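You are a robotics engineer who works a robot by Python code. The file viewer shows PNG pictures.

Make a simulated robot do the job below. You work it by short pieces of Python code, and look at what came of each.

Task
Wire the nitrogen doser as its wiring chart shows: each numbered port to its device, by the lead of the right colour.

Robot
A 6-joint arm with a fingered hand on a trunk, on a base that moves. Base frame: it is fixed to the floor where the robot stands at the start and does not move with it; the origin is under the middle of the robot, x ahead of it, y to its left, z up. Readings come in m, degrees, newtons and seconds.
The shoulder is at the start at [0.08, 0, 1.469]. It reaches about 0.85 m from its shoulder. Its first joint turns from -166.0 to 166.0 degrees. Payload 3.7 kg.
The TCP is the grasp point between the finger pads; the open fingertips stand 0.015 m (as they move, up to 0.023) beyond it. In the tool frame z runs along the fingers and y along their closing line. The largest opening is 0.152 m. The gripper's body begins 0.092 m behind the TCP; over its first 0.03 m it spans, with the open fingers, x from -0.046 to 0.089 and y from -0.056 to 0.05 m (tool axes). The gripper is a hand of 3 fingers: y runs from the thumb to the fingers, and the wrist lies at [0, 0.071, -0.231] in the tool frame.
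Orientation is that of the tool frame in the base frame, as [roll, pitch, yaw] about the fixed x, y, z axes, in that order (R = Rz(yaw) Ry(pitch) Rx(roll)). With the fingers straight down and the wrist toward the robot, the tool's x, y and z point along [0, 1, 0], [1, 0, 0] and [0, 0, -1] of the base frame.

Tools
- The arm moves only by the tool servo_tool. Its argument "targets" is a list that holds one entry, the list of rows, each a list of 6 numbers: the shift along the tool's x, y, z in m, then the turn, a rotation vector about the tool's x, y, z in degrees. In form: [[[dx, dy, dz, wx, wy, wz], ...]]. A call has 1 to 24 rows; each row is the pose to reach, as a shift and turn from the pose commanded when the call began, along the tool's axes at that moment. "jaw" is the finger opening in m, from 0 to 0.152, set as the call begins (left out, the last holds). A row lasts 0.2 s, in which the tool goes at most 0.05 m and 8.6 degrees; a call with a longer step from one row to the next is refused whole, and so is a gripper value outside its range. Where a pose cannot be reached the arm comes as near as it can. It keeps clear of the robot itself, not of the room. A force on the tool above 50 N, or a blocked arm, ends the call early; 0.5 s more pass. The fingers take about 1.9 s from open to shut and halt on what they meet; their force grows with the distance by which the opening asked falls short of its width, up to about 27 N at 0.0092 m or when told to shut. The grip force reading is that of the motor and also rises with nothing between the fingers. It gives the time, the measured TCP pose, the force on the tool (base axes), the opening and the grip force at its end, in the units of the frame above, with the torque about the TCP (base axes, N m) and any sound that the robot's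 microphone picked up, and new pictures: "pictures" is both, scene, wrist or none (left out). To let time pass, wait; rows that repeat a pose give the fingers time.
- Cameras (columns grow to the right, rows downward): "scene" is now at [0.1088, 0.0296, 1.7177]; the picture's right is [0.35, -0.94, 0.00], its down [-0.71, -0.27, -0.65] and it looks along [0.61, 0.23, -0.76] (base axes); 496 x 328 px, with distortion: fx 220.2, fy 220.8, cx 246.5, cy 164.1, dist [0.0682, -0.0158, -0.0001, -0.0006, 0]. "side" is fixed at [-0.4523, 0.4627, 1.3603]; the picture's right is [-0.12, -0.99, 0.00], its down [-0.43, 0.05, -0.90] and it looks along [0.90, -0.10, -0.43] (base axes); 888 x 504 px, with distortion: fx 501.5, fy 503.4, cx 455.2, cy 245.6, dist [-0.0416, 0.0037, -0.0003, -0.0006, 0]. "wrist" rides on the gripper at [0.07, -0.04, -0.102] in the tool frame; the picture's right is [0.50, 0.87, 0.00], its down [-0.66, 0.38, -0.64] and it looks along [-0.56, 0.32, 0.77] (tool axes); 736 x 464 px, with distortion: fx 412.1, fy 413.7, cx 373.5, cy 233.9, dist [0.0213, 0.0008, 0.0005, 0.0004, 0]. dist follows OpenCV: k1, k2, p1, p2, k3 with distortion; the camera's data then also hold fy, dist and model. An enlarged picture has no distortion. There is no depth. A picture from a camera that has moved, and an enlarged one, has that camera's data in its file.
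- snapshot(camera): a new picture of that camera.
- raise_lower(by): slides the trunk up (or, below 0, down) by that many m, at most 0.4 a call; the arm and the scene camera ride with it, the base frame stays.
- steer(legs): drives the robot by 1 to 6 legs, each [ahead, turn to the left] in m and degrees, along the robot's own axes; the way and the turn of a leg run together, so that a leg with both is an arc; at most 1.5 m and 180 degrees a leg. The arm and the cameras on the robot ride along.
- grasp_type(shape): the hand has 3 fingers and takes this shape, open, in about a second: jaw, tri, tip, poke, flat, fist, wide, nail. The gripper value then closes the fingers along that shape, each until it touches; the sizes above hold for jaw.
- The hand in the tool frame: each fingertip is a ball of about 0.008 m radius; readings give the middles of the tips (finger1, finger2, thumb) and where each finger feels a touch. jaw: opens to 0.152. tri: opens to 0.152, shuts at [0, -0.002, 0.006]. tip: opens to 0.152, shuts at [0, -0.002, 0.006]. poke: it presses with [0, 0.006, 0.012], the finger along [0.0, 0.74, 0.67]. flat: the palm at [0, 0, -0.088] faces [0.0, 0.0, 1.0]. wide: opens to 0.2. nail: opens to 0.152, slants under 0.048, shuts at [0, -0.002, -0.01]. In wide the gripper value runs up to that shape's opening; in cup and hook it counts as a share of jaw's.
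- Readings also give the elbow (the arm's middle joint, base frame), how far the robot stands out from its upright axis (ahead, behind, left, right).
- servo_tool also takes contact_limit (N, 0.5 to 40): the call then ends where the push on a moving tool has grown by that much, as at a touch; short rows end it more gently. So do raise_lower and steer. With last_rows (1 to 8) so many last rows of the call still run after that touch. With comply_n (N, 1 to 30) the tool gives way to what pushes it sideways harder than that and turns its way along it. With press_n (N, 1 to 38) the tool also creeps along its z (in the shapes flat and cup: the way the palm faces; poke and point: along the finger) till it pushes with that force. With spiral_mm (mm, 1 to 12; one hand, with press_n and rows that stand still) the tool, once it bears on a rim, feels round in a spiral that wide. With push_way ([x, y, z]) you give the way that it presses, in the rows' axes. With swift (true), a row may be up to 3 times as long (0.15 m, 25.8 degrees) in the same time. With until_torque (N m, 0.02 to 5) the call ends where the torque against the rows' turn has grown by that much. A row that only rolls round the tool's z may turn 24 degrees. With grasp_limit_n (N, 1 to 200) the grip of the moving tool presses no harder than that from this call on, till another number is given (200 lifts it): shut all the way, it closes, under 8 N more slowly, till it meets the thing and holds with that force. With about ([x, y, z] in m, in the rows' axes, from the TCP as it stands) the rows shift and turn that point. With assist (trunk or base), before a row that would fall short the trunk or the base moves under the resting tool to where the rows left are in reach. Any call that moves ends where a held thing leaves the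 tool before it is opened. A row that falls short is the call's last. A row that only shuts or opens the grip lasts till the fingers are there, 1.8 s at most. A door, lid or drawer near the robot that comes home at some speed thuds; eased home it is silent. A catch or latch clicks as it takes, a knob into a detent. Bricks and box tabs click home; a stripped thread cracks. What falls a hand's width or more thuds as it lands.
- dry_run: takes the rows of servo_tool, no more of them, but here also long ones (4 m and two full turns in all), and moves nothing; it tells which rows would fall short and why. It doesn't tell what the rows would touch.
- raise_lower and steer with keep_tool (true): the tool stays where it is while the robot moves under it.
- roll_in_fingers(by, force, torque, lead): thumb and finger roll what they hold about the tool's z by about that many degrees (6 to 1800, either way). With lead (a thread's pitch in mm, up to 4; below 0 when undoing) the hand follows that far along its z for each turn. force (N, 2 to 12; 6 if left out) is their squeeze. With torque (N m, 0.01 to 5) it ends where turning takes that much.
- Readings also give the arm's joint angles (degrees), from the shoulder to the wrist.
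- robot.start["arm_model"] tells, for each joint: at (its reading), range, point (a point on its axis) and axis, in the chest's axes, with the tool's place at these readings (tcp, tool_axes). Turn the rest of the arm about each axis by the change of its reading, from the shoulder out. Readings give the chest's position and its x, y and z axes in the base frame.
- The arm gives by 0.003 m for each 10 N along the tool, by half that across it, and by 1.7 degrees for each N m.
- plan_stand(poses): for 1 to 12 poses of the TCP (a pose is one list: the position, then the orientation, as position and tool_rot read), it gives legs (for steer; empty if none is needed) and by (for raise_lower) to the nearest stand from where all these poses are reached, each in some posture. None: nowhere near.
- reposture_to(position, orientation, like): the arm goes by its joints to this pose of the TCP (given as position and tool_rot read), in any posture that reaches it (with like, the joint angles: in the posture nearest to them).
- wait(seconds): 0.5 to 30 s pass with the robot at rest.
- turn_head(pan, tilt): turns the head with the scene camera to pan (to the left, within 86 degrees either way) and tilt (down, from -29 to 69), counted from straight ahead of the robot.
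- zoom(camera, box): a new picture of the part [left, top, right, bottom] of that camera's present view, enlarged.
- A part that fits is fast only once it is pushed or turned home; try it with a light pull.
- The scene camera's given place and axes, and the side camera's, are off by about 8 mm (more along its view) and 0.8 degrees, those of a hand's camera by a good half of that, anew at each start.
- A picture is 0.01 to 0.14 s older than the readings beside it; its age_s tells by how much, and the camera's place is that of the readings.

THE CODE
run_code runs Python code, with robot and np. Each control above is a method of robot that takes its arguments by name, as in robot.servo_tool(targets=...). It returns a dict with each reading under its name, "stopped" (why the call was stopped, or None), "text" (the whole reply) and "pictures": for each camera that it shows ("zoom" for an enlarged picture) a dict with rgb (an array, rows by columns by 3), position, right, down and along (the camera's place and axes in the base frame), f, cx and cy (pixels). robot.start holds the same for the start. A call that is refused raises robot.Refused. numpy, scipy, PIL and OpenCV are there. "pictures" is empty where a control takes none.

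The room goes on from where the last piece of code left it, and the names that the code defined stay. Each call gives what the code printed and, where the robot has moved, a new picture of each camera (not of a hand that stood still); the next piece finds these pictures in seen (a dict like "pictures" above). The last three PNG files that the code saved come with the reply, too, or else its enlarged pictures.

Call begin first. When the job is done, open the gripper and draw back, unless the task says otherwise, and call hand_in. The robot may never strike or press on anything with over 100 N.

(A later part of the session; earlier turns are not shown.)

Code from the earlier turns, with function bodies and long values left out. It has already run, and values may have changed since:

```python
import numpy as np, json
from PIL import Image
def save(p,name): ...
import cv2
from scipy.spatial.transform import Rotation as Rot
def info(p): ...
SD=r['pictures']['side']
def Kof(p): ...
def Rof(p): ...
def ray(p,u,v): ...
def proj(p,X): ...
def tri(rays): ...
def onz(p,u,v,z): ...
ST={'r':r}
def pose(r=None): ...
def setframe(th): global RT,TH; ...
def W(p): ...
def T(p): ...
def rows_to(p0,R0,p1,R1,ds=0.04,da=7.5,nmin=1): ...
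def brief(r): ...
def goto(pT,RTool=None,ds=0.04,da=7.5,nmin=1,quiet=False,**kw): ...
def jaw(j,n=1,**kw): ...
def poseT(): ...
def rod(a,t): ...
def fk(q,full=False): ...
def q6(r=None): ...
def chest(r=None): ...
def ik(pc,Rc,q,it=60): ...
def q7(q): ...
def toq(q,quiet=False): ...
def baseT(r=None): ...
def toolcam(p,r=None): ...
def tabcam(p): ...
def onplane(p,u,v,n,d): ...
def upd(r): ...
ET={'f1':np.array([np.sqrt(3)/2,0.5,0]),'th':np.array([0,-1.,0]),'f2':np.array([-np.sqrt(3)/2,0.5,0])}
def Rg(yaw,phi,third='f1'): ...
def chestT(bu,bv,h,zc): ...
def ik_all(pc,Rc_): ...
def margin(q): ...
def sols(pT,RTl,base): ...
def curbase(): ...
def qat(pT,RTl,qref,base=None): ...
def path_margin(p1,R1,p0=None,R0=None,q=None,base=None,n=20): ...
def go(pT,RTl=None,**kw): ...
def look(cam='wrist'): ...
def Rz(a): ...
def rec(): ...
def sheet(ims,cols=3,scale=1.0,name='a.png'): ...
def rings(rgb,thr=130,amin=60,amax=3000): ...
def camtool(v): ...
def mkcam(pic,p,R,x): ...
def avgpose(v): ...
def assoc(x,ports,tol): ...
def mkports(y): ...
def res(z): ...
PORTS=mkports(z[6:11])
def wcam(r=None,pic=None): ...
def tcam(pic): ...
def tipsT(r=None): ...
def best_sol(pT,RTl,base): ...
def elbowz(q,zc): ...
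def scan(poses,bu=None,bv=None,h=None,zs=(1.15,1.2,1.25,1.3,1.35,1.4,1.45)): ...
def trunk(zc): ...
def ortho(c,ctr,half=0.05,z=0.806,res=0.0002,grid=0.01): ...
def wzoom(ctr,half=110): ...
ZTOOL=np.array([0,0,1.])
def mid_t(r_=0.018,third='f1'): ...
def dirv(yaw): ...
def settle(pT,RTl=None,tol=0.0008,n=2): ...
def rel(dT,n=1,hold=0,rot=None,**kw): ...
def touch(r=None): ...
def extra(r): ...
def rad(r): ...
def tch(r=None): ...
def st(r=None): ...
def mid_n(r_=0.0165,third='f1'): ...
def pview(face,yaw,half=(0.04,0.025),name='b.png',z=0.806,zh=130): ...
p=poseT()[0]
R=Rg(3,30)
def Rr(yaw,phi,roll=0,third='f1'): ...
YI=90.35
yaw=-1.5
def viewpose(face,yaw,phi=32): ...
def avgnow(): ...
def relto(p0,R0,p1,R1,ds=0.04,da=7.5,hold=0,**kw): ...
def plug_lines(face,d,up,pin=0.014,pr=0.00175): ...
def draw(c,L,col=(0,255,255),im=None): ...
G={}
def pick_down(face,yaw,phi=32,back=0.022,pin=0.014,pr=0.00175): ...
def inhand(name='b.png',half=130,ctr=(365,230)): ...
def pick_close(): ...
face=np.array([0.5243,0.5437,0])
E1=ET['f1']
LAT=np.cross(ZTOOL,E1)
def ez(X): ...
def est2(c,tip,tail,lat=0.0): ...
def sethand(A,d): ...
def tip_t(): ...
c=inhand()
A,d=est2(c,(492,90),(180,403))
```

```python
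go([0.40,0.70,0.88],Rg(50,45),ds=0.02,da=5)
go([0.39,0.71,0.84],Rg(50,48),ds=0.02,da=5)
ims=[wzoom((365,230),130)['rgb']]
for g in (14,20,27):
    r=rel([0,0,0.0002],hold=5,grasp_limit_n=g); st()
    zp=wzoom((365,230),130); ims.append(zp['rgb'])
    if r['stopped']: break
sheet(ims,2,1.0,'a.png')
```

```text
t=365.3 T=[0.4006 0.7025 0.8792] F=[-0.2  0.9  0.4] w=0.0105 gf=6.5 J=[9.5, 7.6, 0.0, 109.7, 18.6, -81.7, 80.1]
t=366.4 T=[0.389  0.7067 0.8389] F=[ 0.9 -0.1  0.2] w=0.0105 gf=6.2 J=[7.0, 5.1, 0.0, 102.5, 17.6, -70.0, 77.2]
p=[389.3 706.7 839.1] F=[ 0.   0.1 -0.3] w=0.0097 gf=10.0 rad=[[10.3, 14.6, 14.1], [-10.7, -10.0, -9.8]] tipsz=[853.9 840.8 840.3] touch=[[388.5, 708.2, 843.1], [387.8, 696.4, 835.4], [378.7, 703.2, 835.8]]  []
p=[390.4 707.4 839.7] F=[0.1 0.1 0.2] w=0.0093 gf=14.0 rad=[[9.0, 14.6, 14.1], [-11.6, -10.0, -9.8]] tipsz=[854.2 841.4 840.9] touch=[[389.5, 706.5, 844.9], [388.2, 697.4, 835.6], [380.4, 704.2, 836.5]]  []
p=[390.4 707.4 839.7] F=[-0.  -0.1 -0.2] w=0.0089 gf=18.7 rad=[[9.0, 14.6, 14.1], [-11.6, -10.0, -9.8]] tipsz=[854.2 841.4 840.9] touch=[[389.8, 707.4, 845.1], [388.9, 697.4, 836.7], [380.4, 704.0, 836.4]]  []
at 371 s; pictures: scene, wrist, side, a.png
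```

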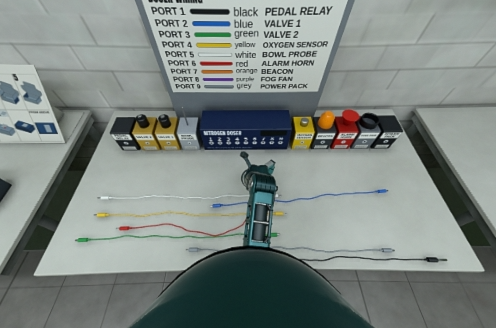

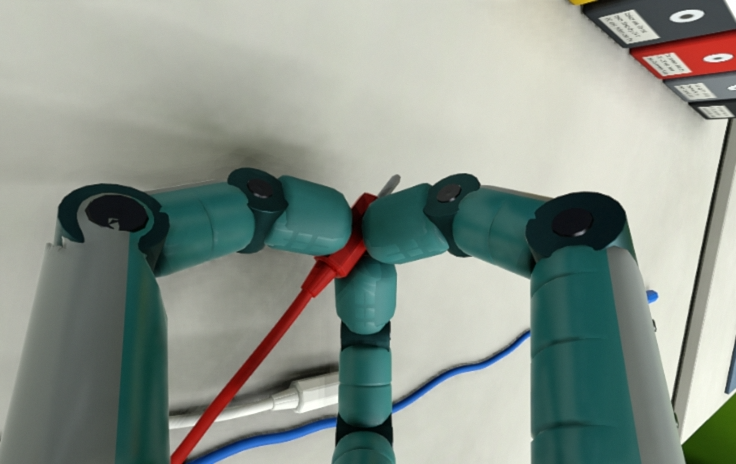

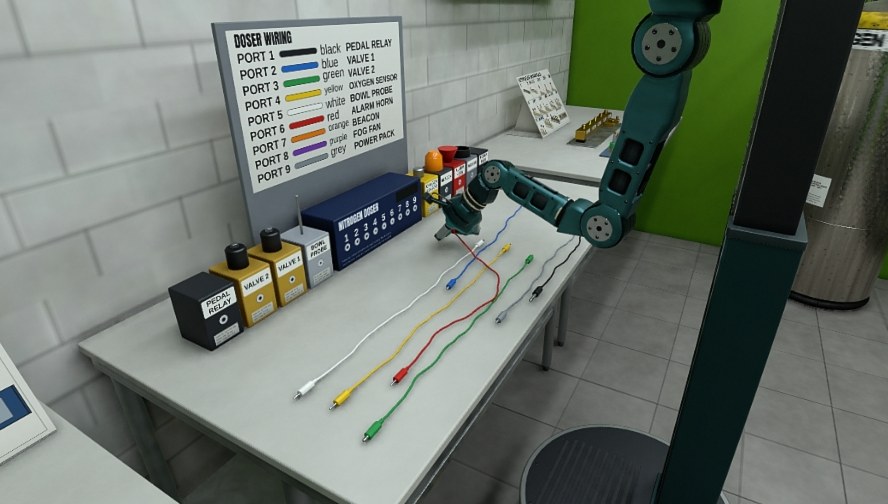

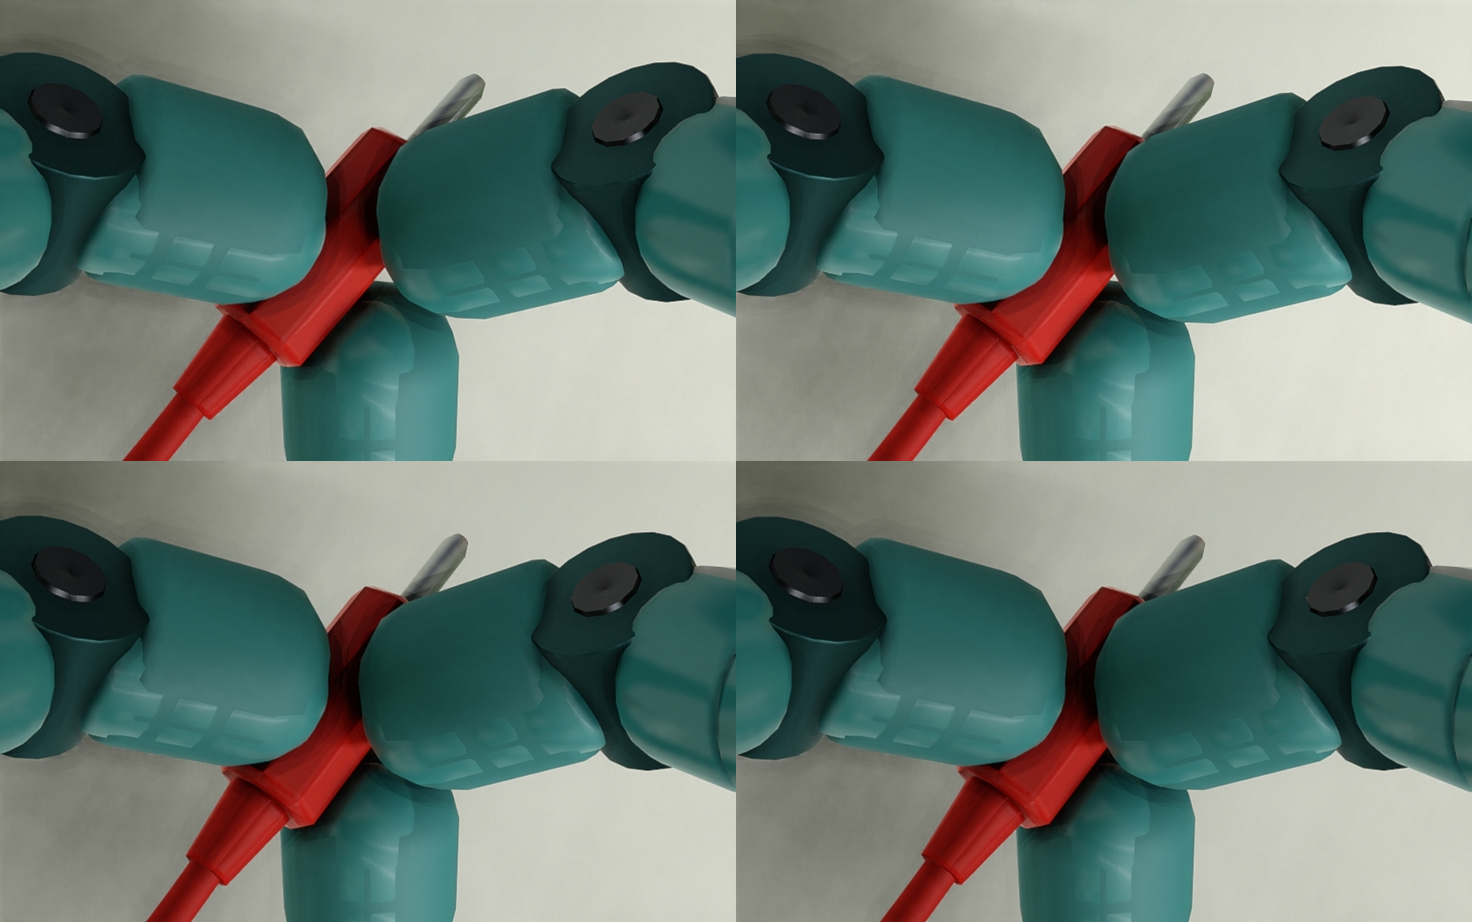

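```python
c=tcam(zp); A,d=est2(c,(464,76),(207,407)); sethand(A,d)
print('pair line',ez(mid_n(0.0145))*1000, [ez(np.array(f))*1000 for f in ST['r']['fingertips']])
c=inhand('a.png')
p,R=poseT(); cs=szoom(p,hw=74)
Image.fromarray(draw(cs,[[p+R@x for x in l] for l in plug_lines(G['face_t'],G['d_t'],G['up_t'])])).save('b.png')
```

```text
tip [14.4989  0.     20.996 ] tail [-18.3336   0.     -19.1989] len 51.899927336362516 phi 50.75699052616801
pair line [ -7.25  -0.   -10.  ] [array([  9.0282,  -0.3627, -11.6   ]), array([ -6.7521,  12.905 , -10.    ]), array([ -7.3098, -12.061 ,  -9.8   ])]
Traceback (most recent call last):
  File "code53", line 4, in <module>
    p,R=poseT(); cs=szoom(p,hw=74)
                    ^^^^^
NameError: name 'szoom' is not defined
at 371 s; pictures: a.png
```

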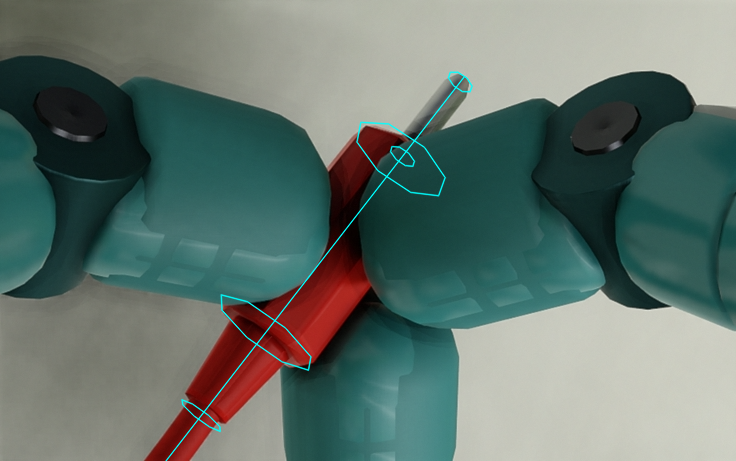

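```python
def szoom(P,name='b.png',hw=50,cam='side'):
    cc=tabcam(SD) if cam=='side' else tabcam(robot.snapshot(camera='scene')['pictures']['scene'])
    uv=proj(cc,P)[0]; k=0.568 if cam=='side' else 0.66
    z_=robot.zoom(camera=cam,box=[uv[0]-hw,uv[1]-hw*k,uv[0]+hw,uv[1]+hw*k])['pictures']['zoom']
    if name: save(z_,name)
    return tabcam(z_)
def phi_eff(): d=G['d_t']; return np.degrees(np.arctan2(d[2],d@E1))
DI=dirv(YI)
def ins_pose(S,gap,roll=-38,extra=0):
    R=Rr(YI,phi_eff()+extra,roll); return np.array(S)-gap*DI-R@tip_t(),R
def circ(S,r_):
    return [np.array(S)+r_*(np.cos(a)*dirv(YI-90)+np.sin(a)*np.array([0,0,1])) for a in np.linspace(0,2*np.pi,25)]
def insview(S,name='a.png',half=65,side='b.png'):
    r=look(); cw=wcam(); p,R=avgnow()
    uv=proj(cw,(p+R@tip_t()+S)/2)[0]; zp=wzoom(uv,half); cz=wcam(pic=zp)
    L=[[p+R@x for x in l] for l in plug_lines(G['face_t'],G['d_t'],G['up_t'],G['pin'],G['pr'])[2:4]]
    im=draw(cz,L); im=draw(cz,[circ(S,0.009)],(255,0,255),im); Image.fromarray(im).save(name)
    G['cz']=cz; G['ct']=tcam(zp)
    print('tip-socket mm',((p+R@tip_t()-S)*1000).round(1))
    if side: G['cs']=szoom(S,side,hw=74)
S=PORTS[5]
go([0.36,0.75,0.885],Rr(80,51,-15),ds=0.02,da=5)
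p,R=ins_pose(S,0.03); go(p+[0,0,0.005],R,ds=0.02,da=5)
p,R=ins_pose(S,0.007); go(p,R,ds=0.01); st()
insview(S)
```

```text
t=373.4 T=[0.3603 0.7485 0.8841] F=[ 0.1  0.2 -0.8] w=0.0086 gf=18.5 J=[6.5, 13.3, 0.0, 102.3, 18.7, -90.0, 49.0]
t=375.1 T=[0.3304 0.7998 0.8568] F=[-0.2 -0.  -0.6] w=0.0086 gf=18.8 J=[-4.1, 19.9, 0.0, 84.0, -2.0, -80.6, 39.9]
t=376.2 T=[0.3348 0.8218 0.8506] F=[ 0.2 -0.4 -0.2] w=0.0086 gf=18.8 J=[-3.5, 24.1, 0.0, 75.9, -2.2, -77.3, 39.3]
p=[334.8 821.8 850.6] F=[ 0.2 -0.4 -0.2] w=0.0086 gf=18.8 rad=[[8.8, 14.6, 14.1], [-10.2, -10.0, -9.8]] tipsz=[860.7 859.5 843.7] touch=[[331.0, 820.7, 853.5], [341.1, 812.6, 850.6], [332.9, 813.0, 844.6]]  []
tip-socket mm [ 2.1 -7.3 -0.8]
at 377 s; pictures: scene, wrist, side, a.png, b.png
```

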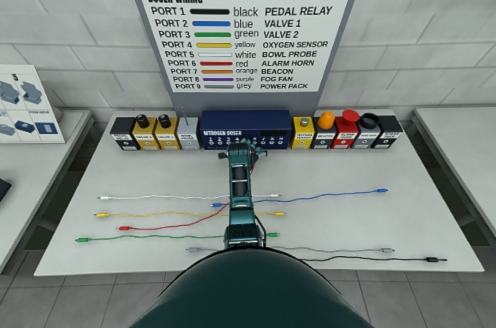

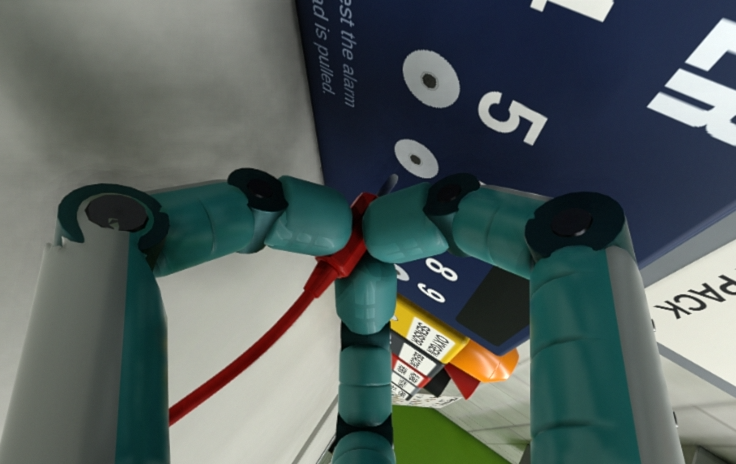

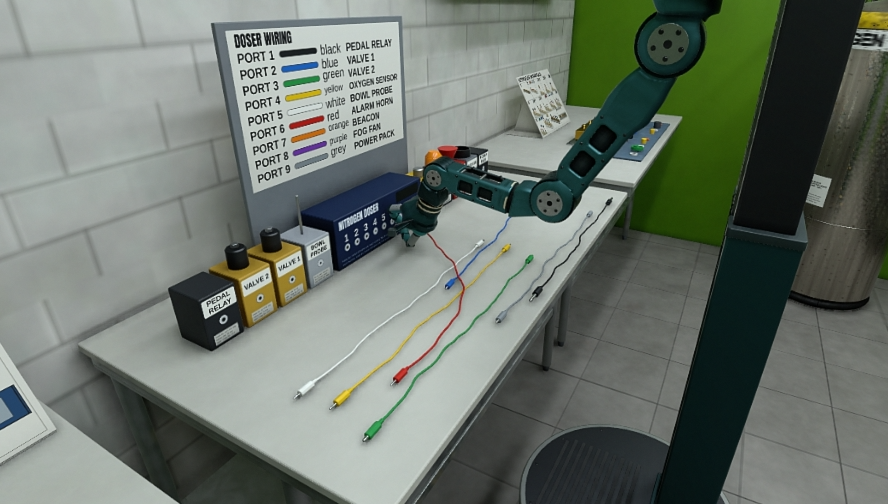

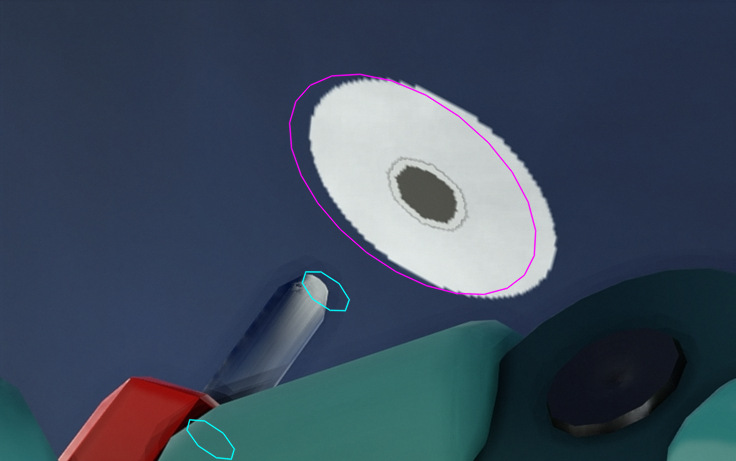

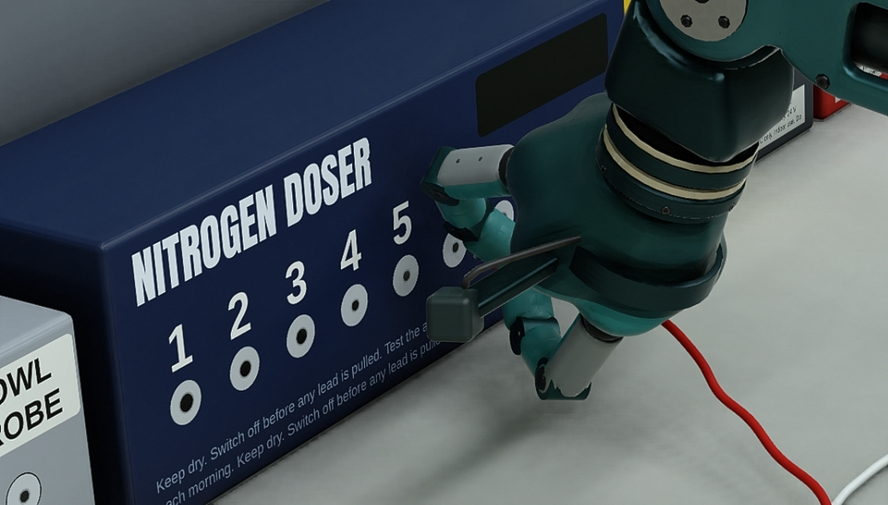

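```python
def face_pt(c,uv,S): return onplane(c,*uv,DI,np.array(S)@DI)
def aim(S,tip_px,hole_px):
    """returns table-frame vector from the pin's tip to the hole, from the last insview"""
    p,R=avgnow()
    A=onplane(G['ct'],*tip_px,LAT,G.get('lat',0.0)); 
    # keep the pair line as the pivot when updating the plug's direction
    old=tip_t(); piv=old-(G['pin']+G['back'])*G['d_t']; d=(A-piv)/np.linalg.norm(A-piv); sethand(A,d)
    H=face_pt(G['cz'],hole_px,S); e=H-(p+R@A)
    print('hole',H*1000,'tip->hole',(e*1000).round(1),'phi',phi_eff().round(1)); return e
e=aim(S,(316,284),(427,194))
r=rel(e-0.003*DI,n=1,hold=1)
r=rel(0.008*DI,n=16,contact_limit=1.5); st()
insview(S,side=None)
```

```text
hole [334.0754 854.1002 850.2762] tip->hole [-3.2  7.7  3.1] phi 52.8
p=[332.9 830.9 852.5] F=[ 1.  -0.3 -0.1] w=0.0086 gf=21.5 rad=[[8.8, 14.6, 14.1], [-10.2, -10.0, -9.8]] tipsz=[862.6 861.4 845.5] touch=[[329.6, 830.0, 855.3], [339.3, 822.5, 851.8], [331.1, 822.1, 845.6]] stopped in row 13: the force on the tool changed by as much as was asked; the commanded pose now lies on the row's line, as far along as the tool got []
tip-socket mm [0.9 1.9 1. ]
at 382 s; pictures: scene, wrist, side, a.png
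```

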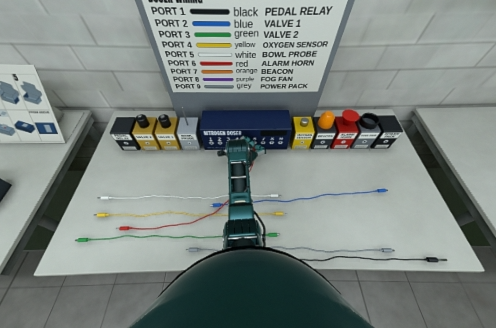

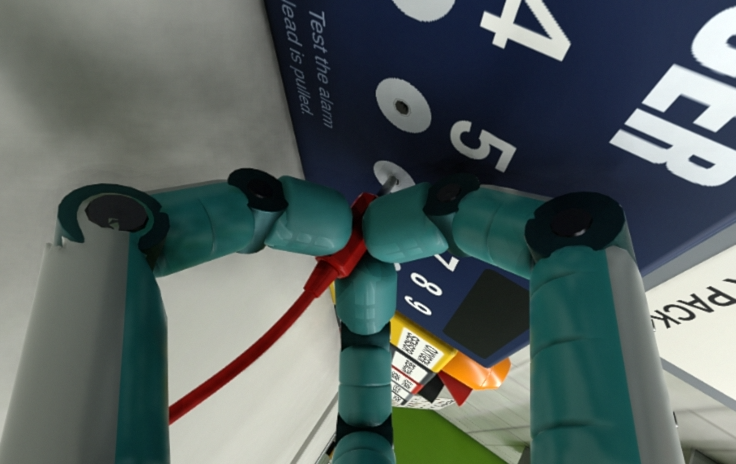

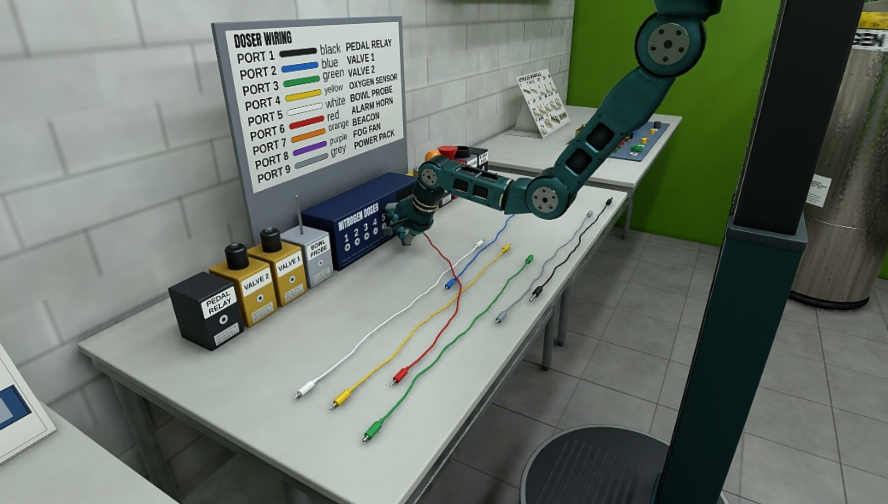

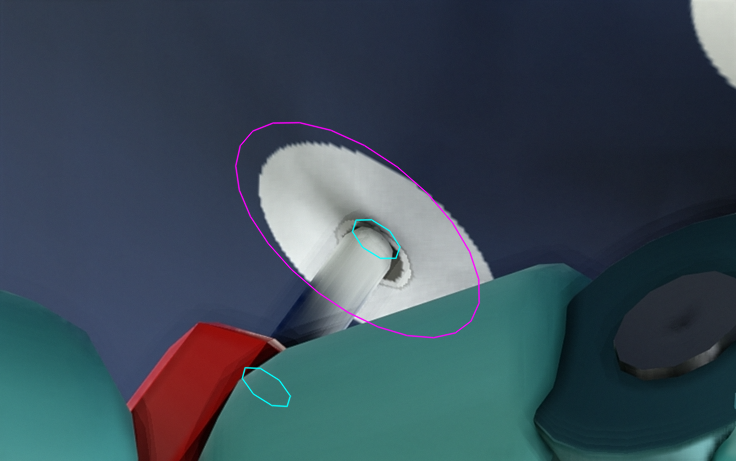

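```python
def Fm(r=None):
    r=r or ST['r']; return T(r.get('mean force',r['contact_force']))
def depth(S): p,R=poseT(); return (p+R@tip_t()-S)@DI
def push(S,n,step=0.001,fmax=8,k=0.0003):
    for i in range(n):
        F=Fm(); lat=F-DI*(F@DI); lat=np.where(np.abs(lat)<0.5,0,lat)
        r=rel(step*DI+np.clip(k*lat,-0.0007,0.0007),hold=3); F=Fm()
        print(f"d={depth(S)*1000:.1f} F={F.round(1)} gf={r['gripper_force']} touch={tch()}",r['stopped'] or '',[e for e in extra(r) if not e.startswith(('mean','touch','stopped'))])
        if r['stopped'] or -F@DI>fmax: break
r=rel([0.0005,0,0],hold=3); st()
push(S,9)
insview(S,side=None,half=100)
```

```text
p=[332.9 831.1 852.3] F=[ 0.2 -0.4 -0.2] w=0.0087 gf=19.0 rad=[[8.8, 14.6, 14.1], [-10.2, -10.0, -9.8]] tipsz=[862.4 861.2 845.3] touch=[[330.0, 831.2, 855.8], [338.8, 822.9, 851.5], [331.4, 822.4, 846.4]]  []
d=3.3 F=[ 0.5 -0.8 -0.4] gf=18.7 touch=[[329.8, 832.8, 857.2], [338.8, 823.6, 853.6], [330.0, 823.2, 847.8]]  []
d=4.2 F=[ 0.3 -1.4 -0.6] gf=19.3 touch=[[329.3, 832.4, 856.4], [339.8, 824.4, 852.8], [331.6, 824.8, 847.4]]  []
d=4.8 F=[ 0.5 -1.9 -0.5] gf=18.7 touch=[[328.8, 832.5, 856.5], [339.8, 825.1, 853.5], [331.0, 823.9, 847.3]]  []
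d=4.4 F=[ 0.2 -2.8 -0.2] gf=26.7 touch=[[328.4, 831.7, 856.1], [339.0, 825.2, 853.4], [330.9, 824.1, 847.3]]  []
d=4.8 F=[-0.1 -4.   0.1] gf=27.2 touch=[[328.4, 832.5, 855.7], [338.7, 825.3, 854.0], [331.0, 825.6, 846.6]]  []
d=4.4 F=[ 0.3 -5.5  1.2] gf=27.2 touch=[[329.1, 832.2, 855.8], [339.1, 824.4, 853.1], [330.7, 824.1, 847.3]]  []
d=4.6 F=[ 0.1 -6.3  0.3] gf=26.9 touch=[[328.6, 831.4, 855.9], [339.3, 824.3, 853.4], [331.3, 824.6, 846.6]]  []
d=8.3 F=[-0.1 -7.2  0.2] gf=26.8 touch=[[328.2, 835.5, 856.2], [337.6, 828.7, 854.3], [330.4, 828.1, 847.2]]  []
d=8.4 F=[ 0.5 -8.2  0. ] gf=27.0 touch=[[328.2, 836.3, 856.3], [338.3, 828.0, 853.5], [330.9, 828.8, 847.6]]  []
tip-socket mm [0.2 7.6 1.6]
at 396 s; pictures: scene, wrist, side, a.png
```

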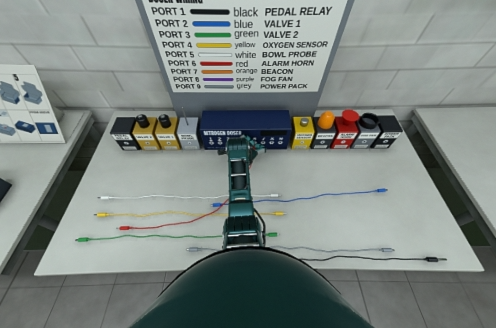

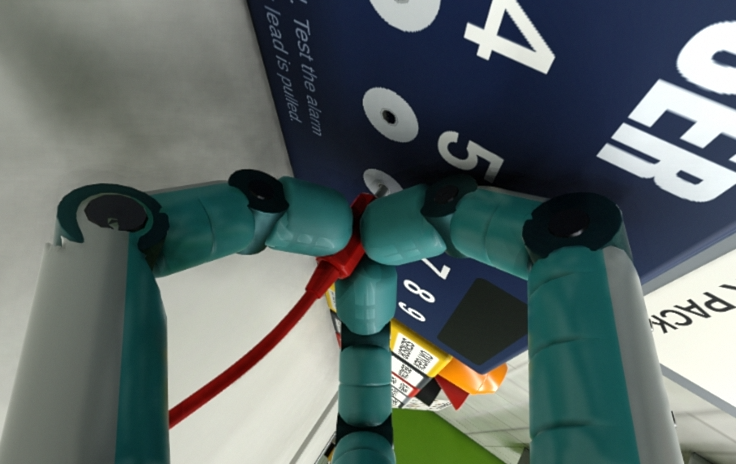

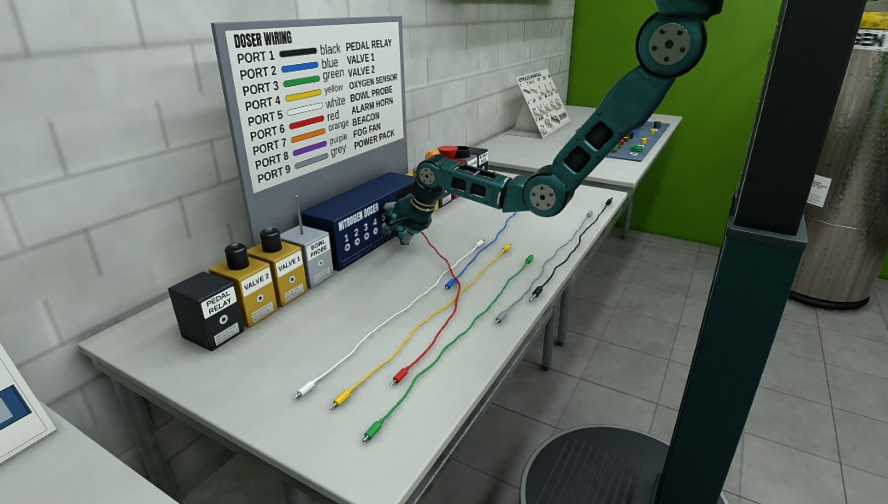

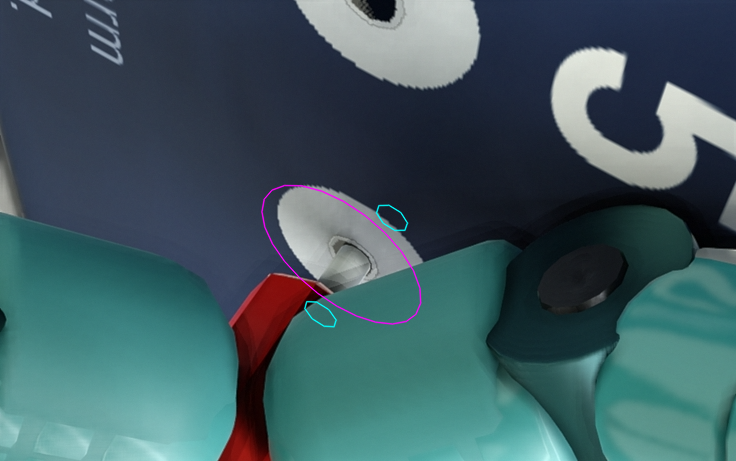

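```python
push(S,10,fmax=14)
insview(S,side=None,half=100)
```

```text
d=8.6 F=[ 0.5 -9.9  0.3] gf=26.7 touch=[[328.3, 836.1, 856.8], [338.7, 829.4, 854.1], [330.2, 828.9, 846.9]]  []
d=8.8 F=[  0.4 -11.6   0.8] gf=26.5 touch=[[327.7, 836.2, 856.5], [339.0, 829.5, 854.2], [330.7, 828.8, 847.3]]  []
d=8.9 F=[  0.7 -11.8   0.9] gf=26.4 touch=[[327.8, 836.5, 856.7], [338.8, 829.8, 853.6], [330.6, 829.2, 847.5]]  []
d=8.2 F=[ -0.9 -13.7   1. ] gf=26.9 touch=[[327.3, 835.9, 856.1], [338.0, 829.6, 852.5], [330.9, 828.8, 846.6]]  []
d=8.3 F=[  0.8 -15.8   1.5] gf=26.8 touch=[[327.8, 836.2, 856.7], [338.2, 828.7, 853.0], [329.7, 828.5, 846.9]]  []
tip-socket mm [0.2 7.2 1.4]
at 403 s; pictures: scene, wrist, side, a.png
```

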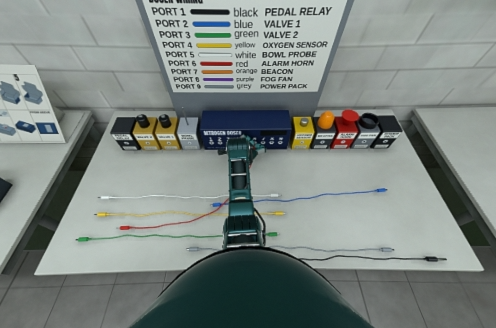

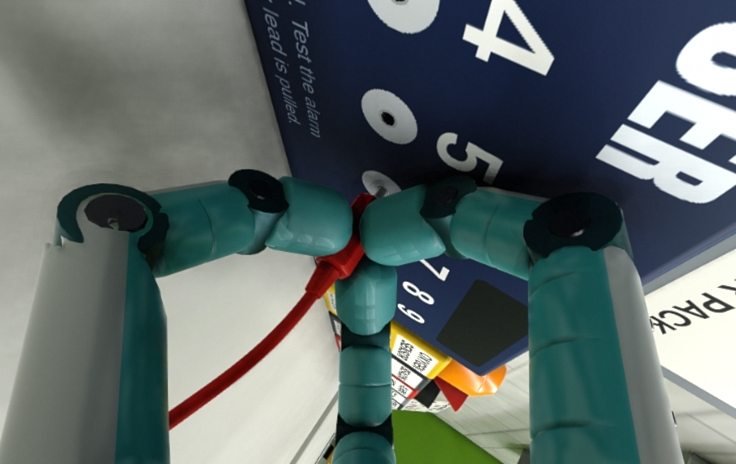

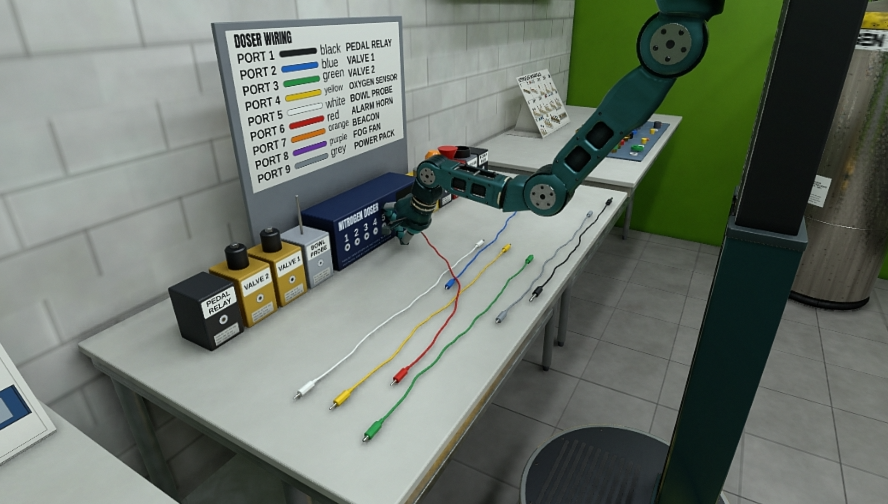

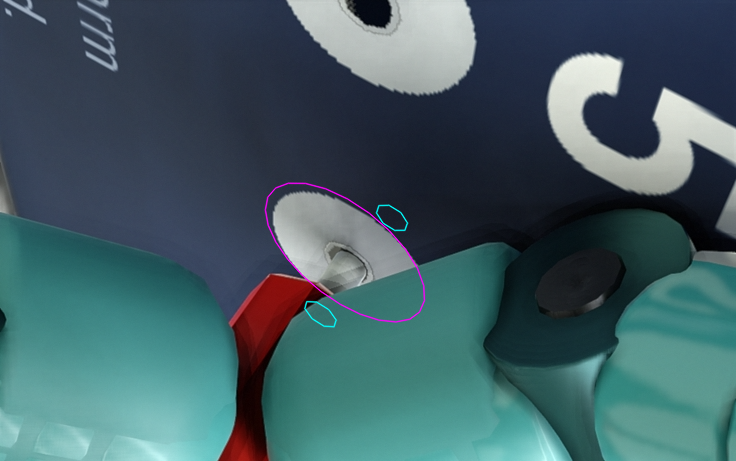

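```python
r=upd(robot.wait(seconds=1.0)); print(r['text'])
p,R=poseT(); F=Fm(); M=T(r['moment']); print('F',F,'M',M,'M about tip',M-np.cross(R@tip_t(),F), 'plug dir',R@G['d_t'])
szoom(S,'b.png',hw=42,cam='scene'); szoom(S,'a.png',hw=74)
```

```text
t: 403.9
position: [0.7632, 0.4785, 0.8532]
tool_rot: [120.6, -12.6, 110.1]
contact_force: [-9.2, -13.8, 2.0]
mean force: [-8.61, -12.97, 1.31]
moment: [0.26, -0.14, 0.23]
gripper_width: 0.0082
gripper_force: 27.1
shape: nail
fingertips: [[0.0077, 0.0038, -0.0107], [-0.0123, 0.0078, -0.01], [-0.0003, -0.0141, -0.0098]]
touch: [[0.004, 0.0002, -0.0043], [-0.0101, 0.0002, -0.0043], [-0.005, -0.009, -0.0038]]
joint angles: [-3.7, 27.5, 0.0, 70.5, -2.1, -75.3, 39.4]
elbow: [0.4804, 0.1651, 1.0241]
trunk travel left (down, up): [-0.672, 0.168]
robot x, y, heading: [0.3368, -0.0593, 53.4]
stands out: [0.704, 0.268, 0.304, 0.304]
chest position: [0.3309, -0.0583, 1.3119]
chest axes: [[0.5951, 0.8036, 0.0029], [-0.8036, 0.5951, 0.0001], [-0.0017, -0.0024, 1.0]]
head pan, tilt: [0.0, 55.1]
F [  0.7394 -15.5501   1.31  ] M [0.2924 0.0411 0.23  ] M about tip [0.2999 0.0454 0.2767] plug dir [ 0.0124  0.9995 -0.0274]
at 404 s; pictures: scene, wrist, side, b.png, a.png
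```

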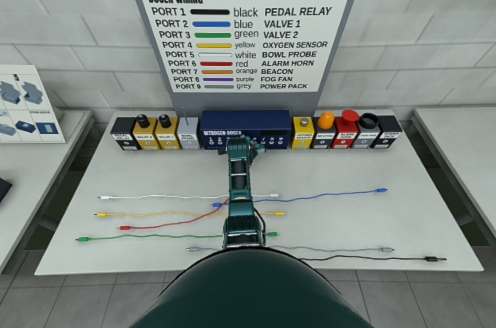

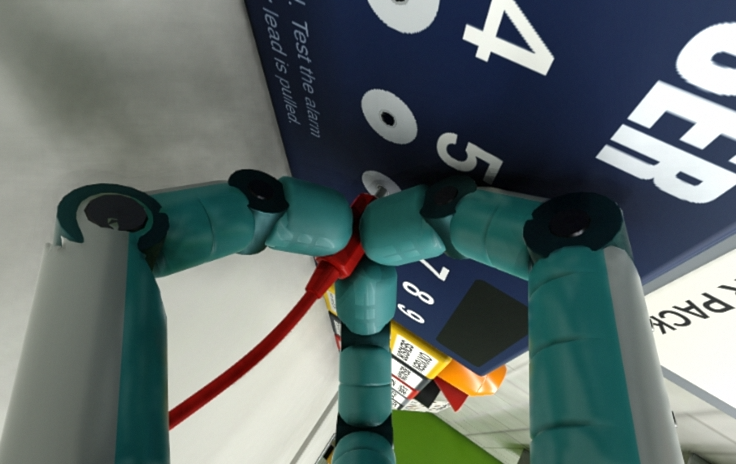

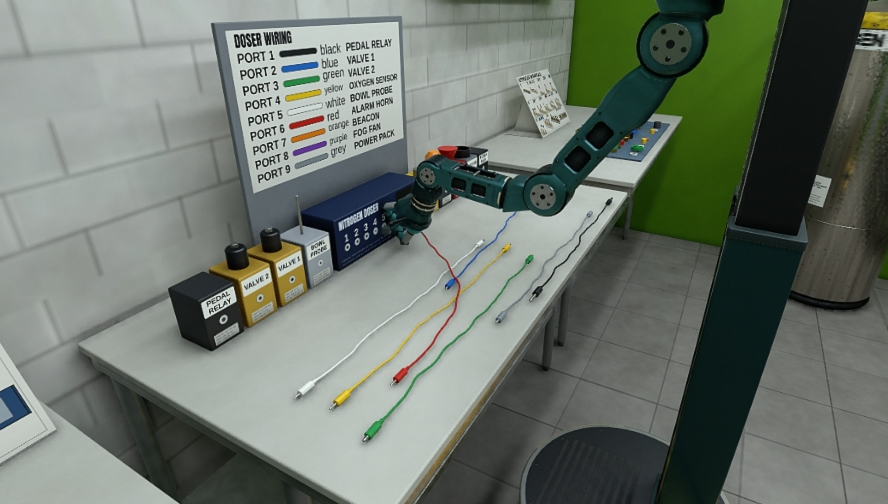

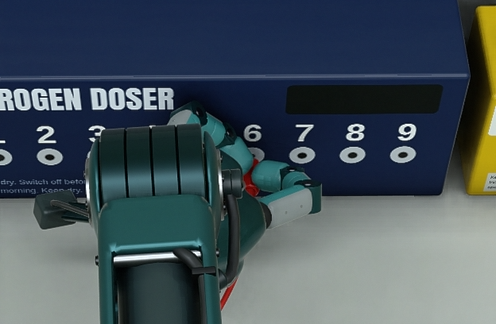

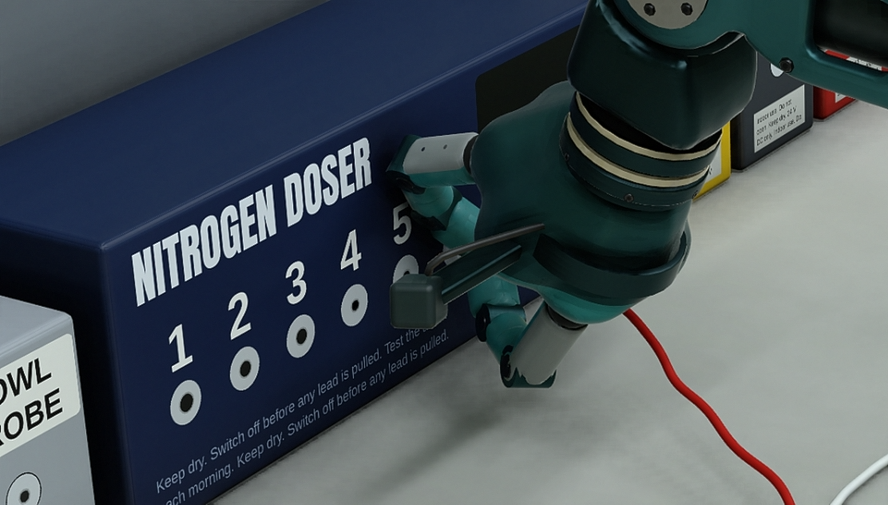

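```python
NL=Rot.from_matrix(Rr(YI,50,0).T@Rr(YI,51,0)).as_rotvec(degrees=True); print(NL)
def Mtip():
    p,R=poseT(); return T(ST['r']['moment'])-np.cross(R@tip_t(),Fm())
def relax(target=0.5,n=6,k=0.00045):
    for i in range(n):
        F=Fm()+target*DI
        if np.abs(F).max()<0.7: break
        r=rel(np.clip(k*F,-0.004,0.004),hold=3)
    print('relaxed F',Fm().round(1),'M',Mtip().round(2),'d',(depth(S)*1000).round(1))
def lean(dphi,step=3.5):
    n=int(np.ceil(abs(dphi)/step)); t=ST['r'].get('touch')
    piv=(np.array(t[1])+np.array(t[2]))/2 if t and t[1] and t[2] and np.linalg.norm(np.array(t[1])-t[2])<0.016 else np.array([-0.0075,-0.0044,-0.004])
    piv=(piv+np.array([-0.0075,-0.0044,-0.004]))/2
    for i in range(n):
        w=NL*dphi/n; Q=Rot.from_rotvec(w,degrees=True).as_matrix(); sh=piv-Q@piv
        F=Fm(); lat=F-DI*(F@DI); lat=np.where(np.abs(lat)<0.5,0,lat); sh=sh+poseT()[1].T@np.clip(0.0003*lat,-0.0007,0.0007)
        rows=[list(map(float,np.r_[sh,w]*s)) for s in (0.5,1,1,1,1)]
        r=upd(robot.servo_tool(targets=[rows]))
        G['face_t']=piv+Q.T@(G['face_t']-piv); G['d_t']=Q.T@G['d_t']; G['up_t']=Q.T@G['up_t']
        print(f"lean F={Fm().round(1)} M={Mtip().round(2)} gf={r['gripper_force']} rad={rad(r)}",r['stopped'] or '')
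        if r['stopped']: break
relax()
lean(14)
insview(S,side=None,half=100)
```

```text
[-0.5    0.866  0.   ]
relaxed F [ 0.2 -0.8  0. ] M [0.05 0.   0.04] d 7.7
lean F=[ 1.8 -1.3 -0.5] M=[0.03 0.02 0.02] gf=26.7 rad=[[0.0083, 0.0146, 0.0141], [-0.0109, -0.01, -0.0098]] 
lean F=[ 1.3 -1.6 -2.6] M=[ 0.01 -0.01  0.03] gf=26.7 rad=[[0.0083, 0.0146, 0.0141], [-0.0109, -0.01, -0.0098]] 
lean F=[ 1.2 -1.5 -2.4] M=[ 0.05  0.   -0.02] gf=27.1 rad=[[0.0083, 0.0146, 0.0141], [-0.0109, -0.01, -0.0098]] 
lean F=[ 1.3 -0.8 -2.2] M=[ 0.02 -0.02  0.03] gf=26.8 rad=[[0.0083, 0.0146, 0.0141], [-0.0109, -0.01, -0.0098]] 
tip-socket mm [3.  7.8 0.1]
at 418 s; pictures: scene, wrist, side, a.png
```

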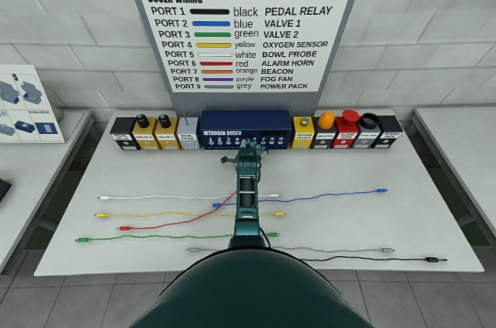

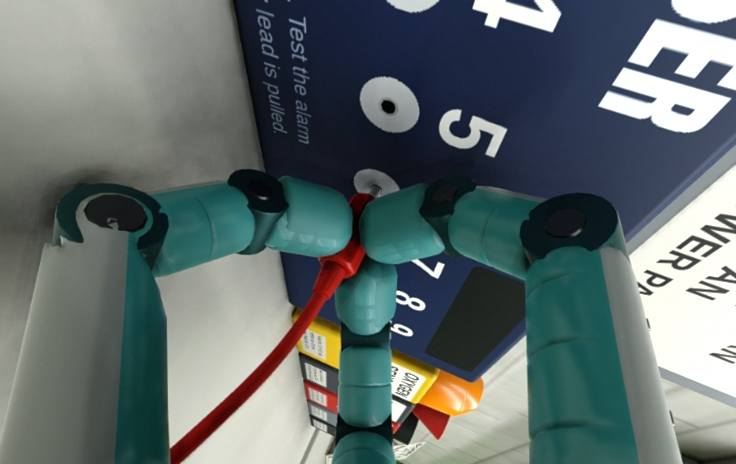

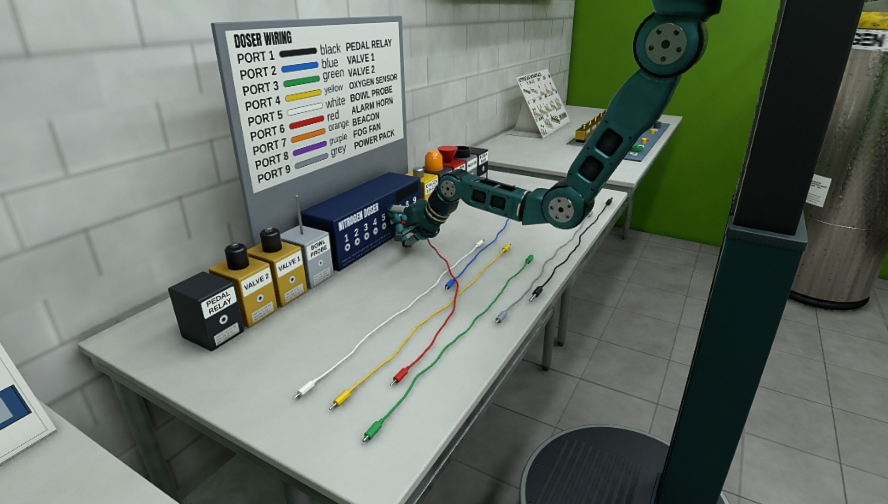

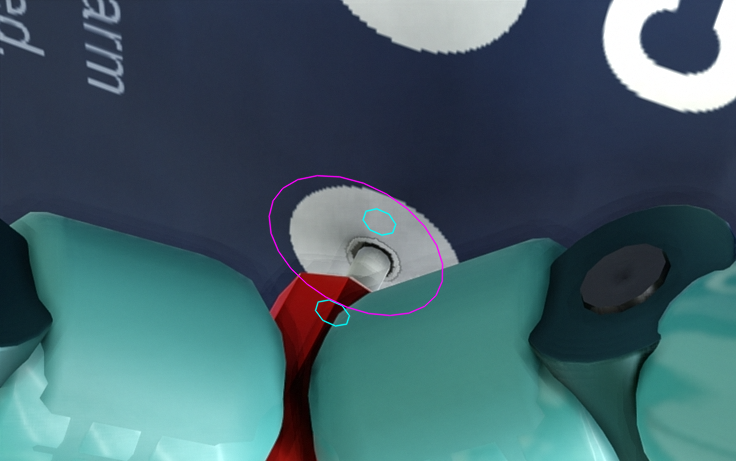

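```python
for d in ([-0.0012,0,0.0008],[-0.0012,0,0.0008],[-0.001,0,0.0008]):
    r=rel(d,hold=3); p,R=poseT(); print(Fm().round(1),((p+R@tip_t()-S)*1000).round(1),rad(r))
zp=wzoom((365,230),130); save(zp,'b.png')
r=rel([0.0006,0,-0.0008],hold=3); print(Fm().round(1))
push(S,12,fmax=13,k=0.0001); print(Mtip())
insview(S,side=None,half=100)
```

```text
[ 2.1 -0.9 -1.8] [0.5 9.5 0.9] [[0.0077, 0.0146, 0.0141], [-0.0106, -0.01, -0.0098]]
[ 3.6 -0.6 -1.8] [-0.1  9.5  1.2] [[0.0071, 0.0136, 0.0141], [-0.0103, -0.0104, -0.0098]]
[ 4.3 -0.6 -2. ] [0.9 9.  0.1] [[0.0071, 0.0137, 0.0141], [-0.0103, -0.0096, -0.0098]]
[ 4.1 -0.5 -2. ]
d=9.1 F=[ 4.2 -2.2 -2. ] gf=27.5 touch=[[329.2, 833.7, 855.2], [339.9, 829.5, 851.8], [330.6, 827.8, 845.7]]  []
d=9.2 F=[ 3.2 -3.6 -1.6] gf=26.9 touch=[[328.8, 834.7, 855.8], [340.1, 829.9, 852.0], [330.0, 829.0, 845.8]]  []
d=9.3 F=[ 2.6 -3.9 -1.7] gf=26.9 touch=[[329.5, 834.5, 855.1], [339.7, 830.1, 852.7], [331.4, 829.2, 845.6]]  []
d=9.1 F=[ 2.9 -5.7 -0.6] gf=27.0 touch=[[329.3, 835.0, 855.6], [339.1, 830.2, 851.7], [330.4, 827.8, 846.7]]  []
d=9.3 F=[ 3.  -7.7 -0.6] gf=27.5 touch=[[329.6, 834.8, 854.5], [340.1, 829.5, 852.2], [330.6, 828.9, 846.5]]  []
d=9.6 F=[ 2.9 -9.1 -0.2] gf=27.4 touch=[[330.1, 835.3, 855.1], [339.8, 830.0, 851.8], [330.3, 828.5, 846.7]]  []
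d=9.0 F=[ 2.1 -8.8 -0.4] gf=26.4 touch=[[329.5, 834.2, 854.0], [340.2, 828.8, 851.3], [331.2, 828.1, 845.0]]  []
d=9.7 F=[  2.7 -10.2  -0.2] gf=26.3 touch=[[329.8, 834.7, 854.4], [340.4, 829.9, 850.4], [331.2, 828.5, 845.3]]  []
d=11.0 F=[  1.4 -10.5  -0.9] gf=26.8 touch=[[330.3, 836.7, 855.4], [340.4, 829.9, 852.6], [333.2, 830.3, 845.9]]  []
d=11.6 F=[  1.3 -11.2  -0.1] gf=27.2 touch=[[330.6, 837.3, 854.8], [339.6, 831.0, 851.9], [331.5, 830.6, 845.0]]  []
d=11.8 F=[  2.6 -12.1  -0.6] gf=27.1 touch=[[330.3, 838.0, 855.0], [339.8, 831.4, 851.5], [331.5, 829.8, 846.6]]  []
d=11.9 F=[  1.6 -12.6  -0.6] gf=27.3 touch=[[330.9, 838.0, 855.2], [340.8, 831.4, 852.6], [331.8, 831.1, 846.6]]  []
[0.0702 0.0051 0.0515]
tip-socket mm [ 2.3 11.3 -0.3]
at 440 s; pictures: scene, wrist, side, b.png, a.png
```

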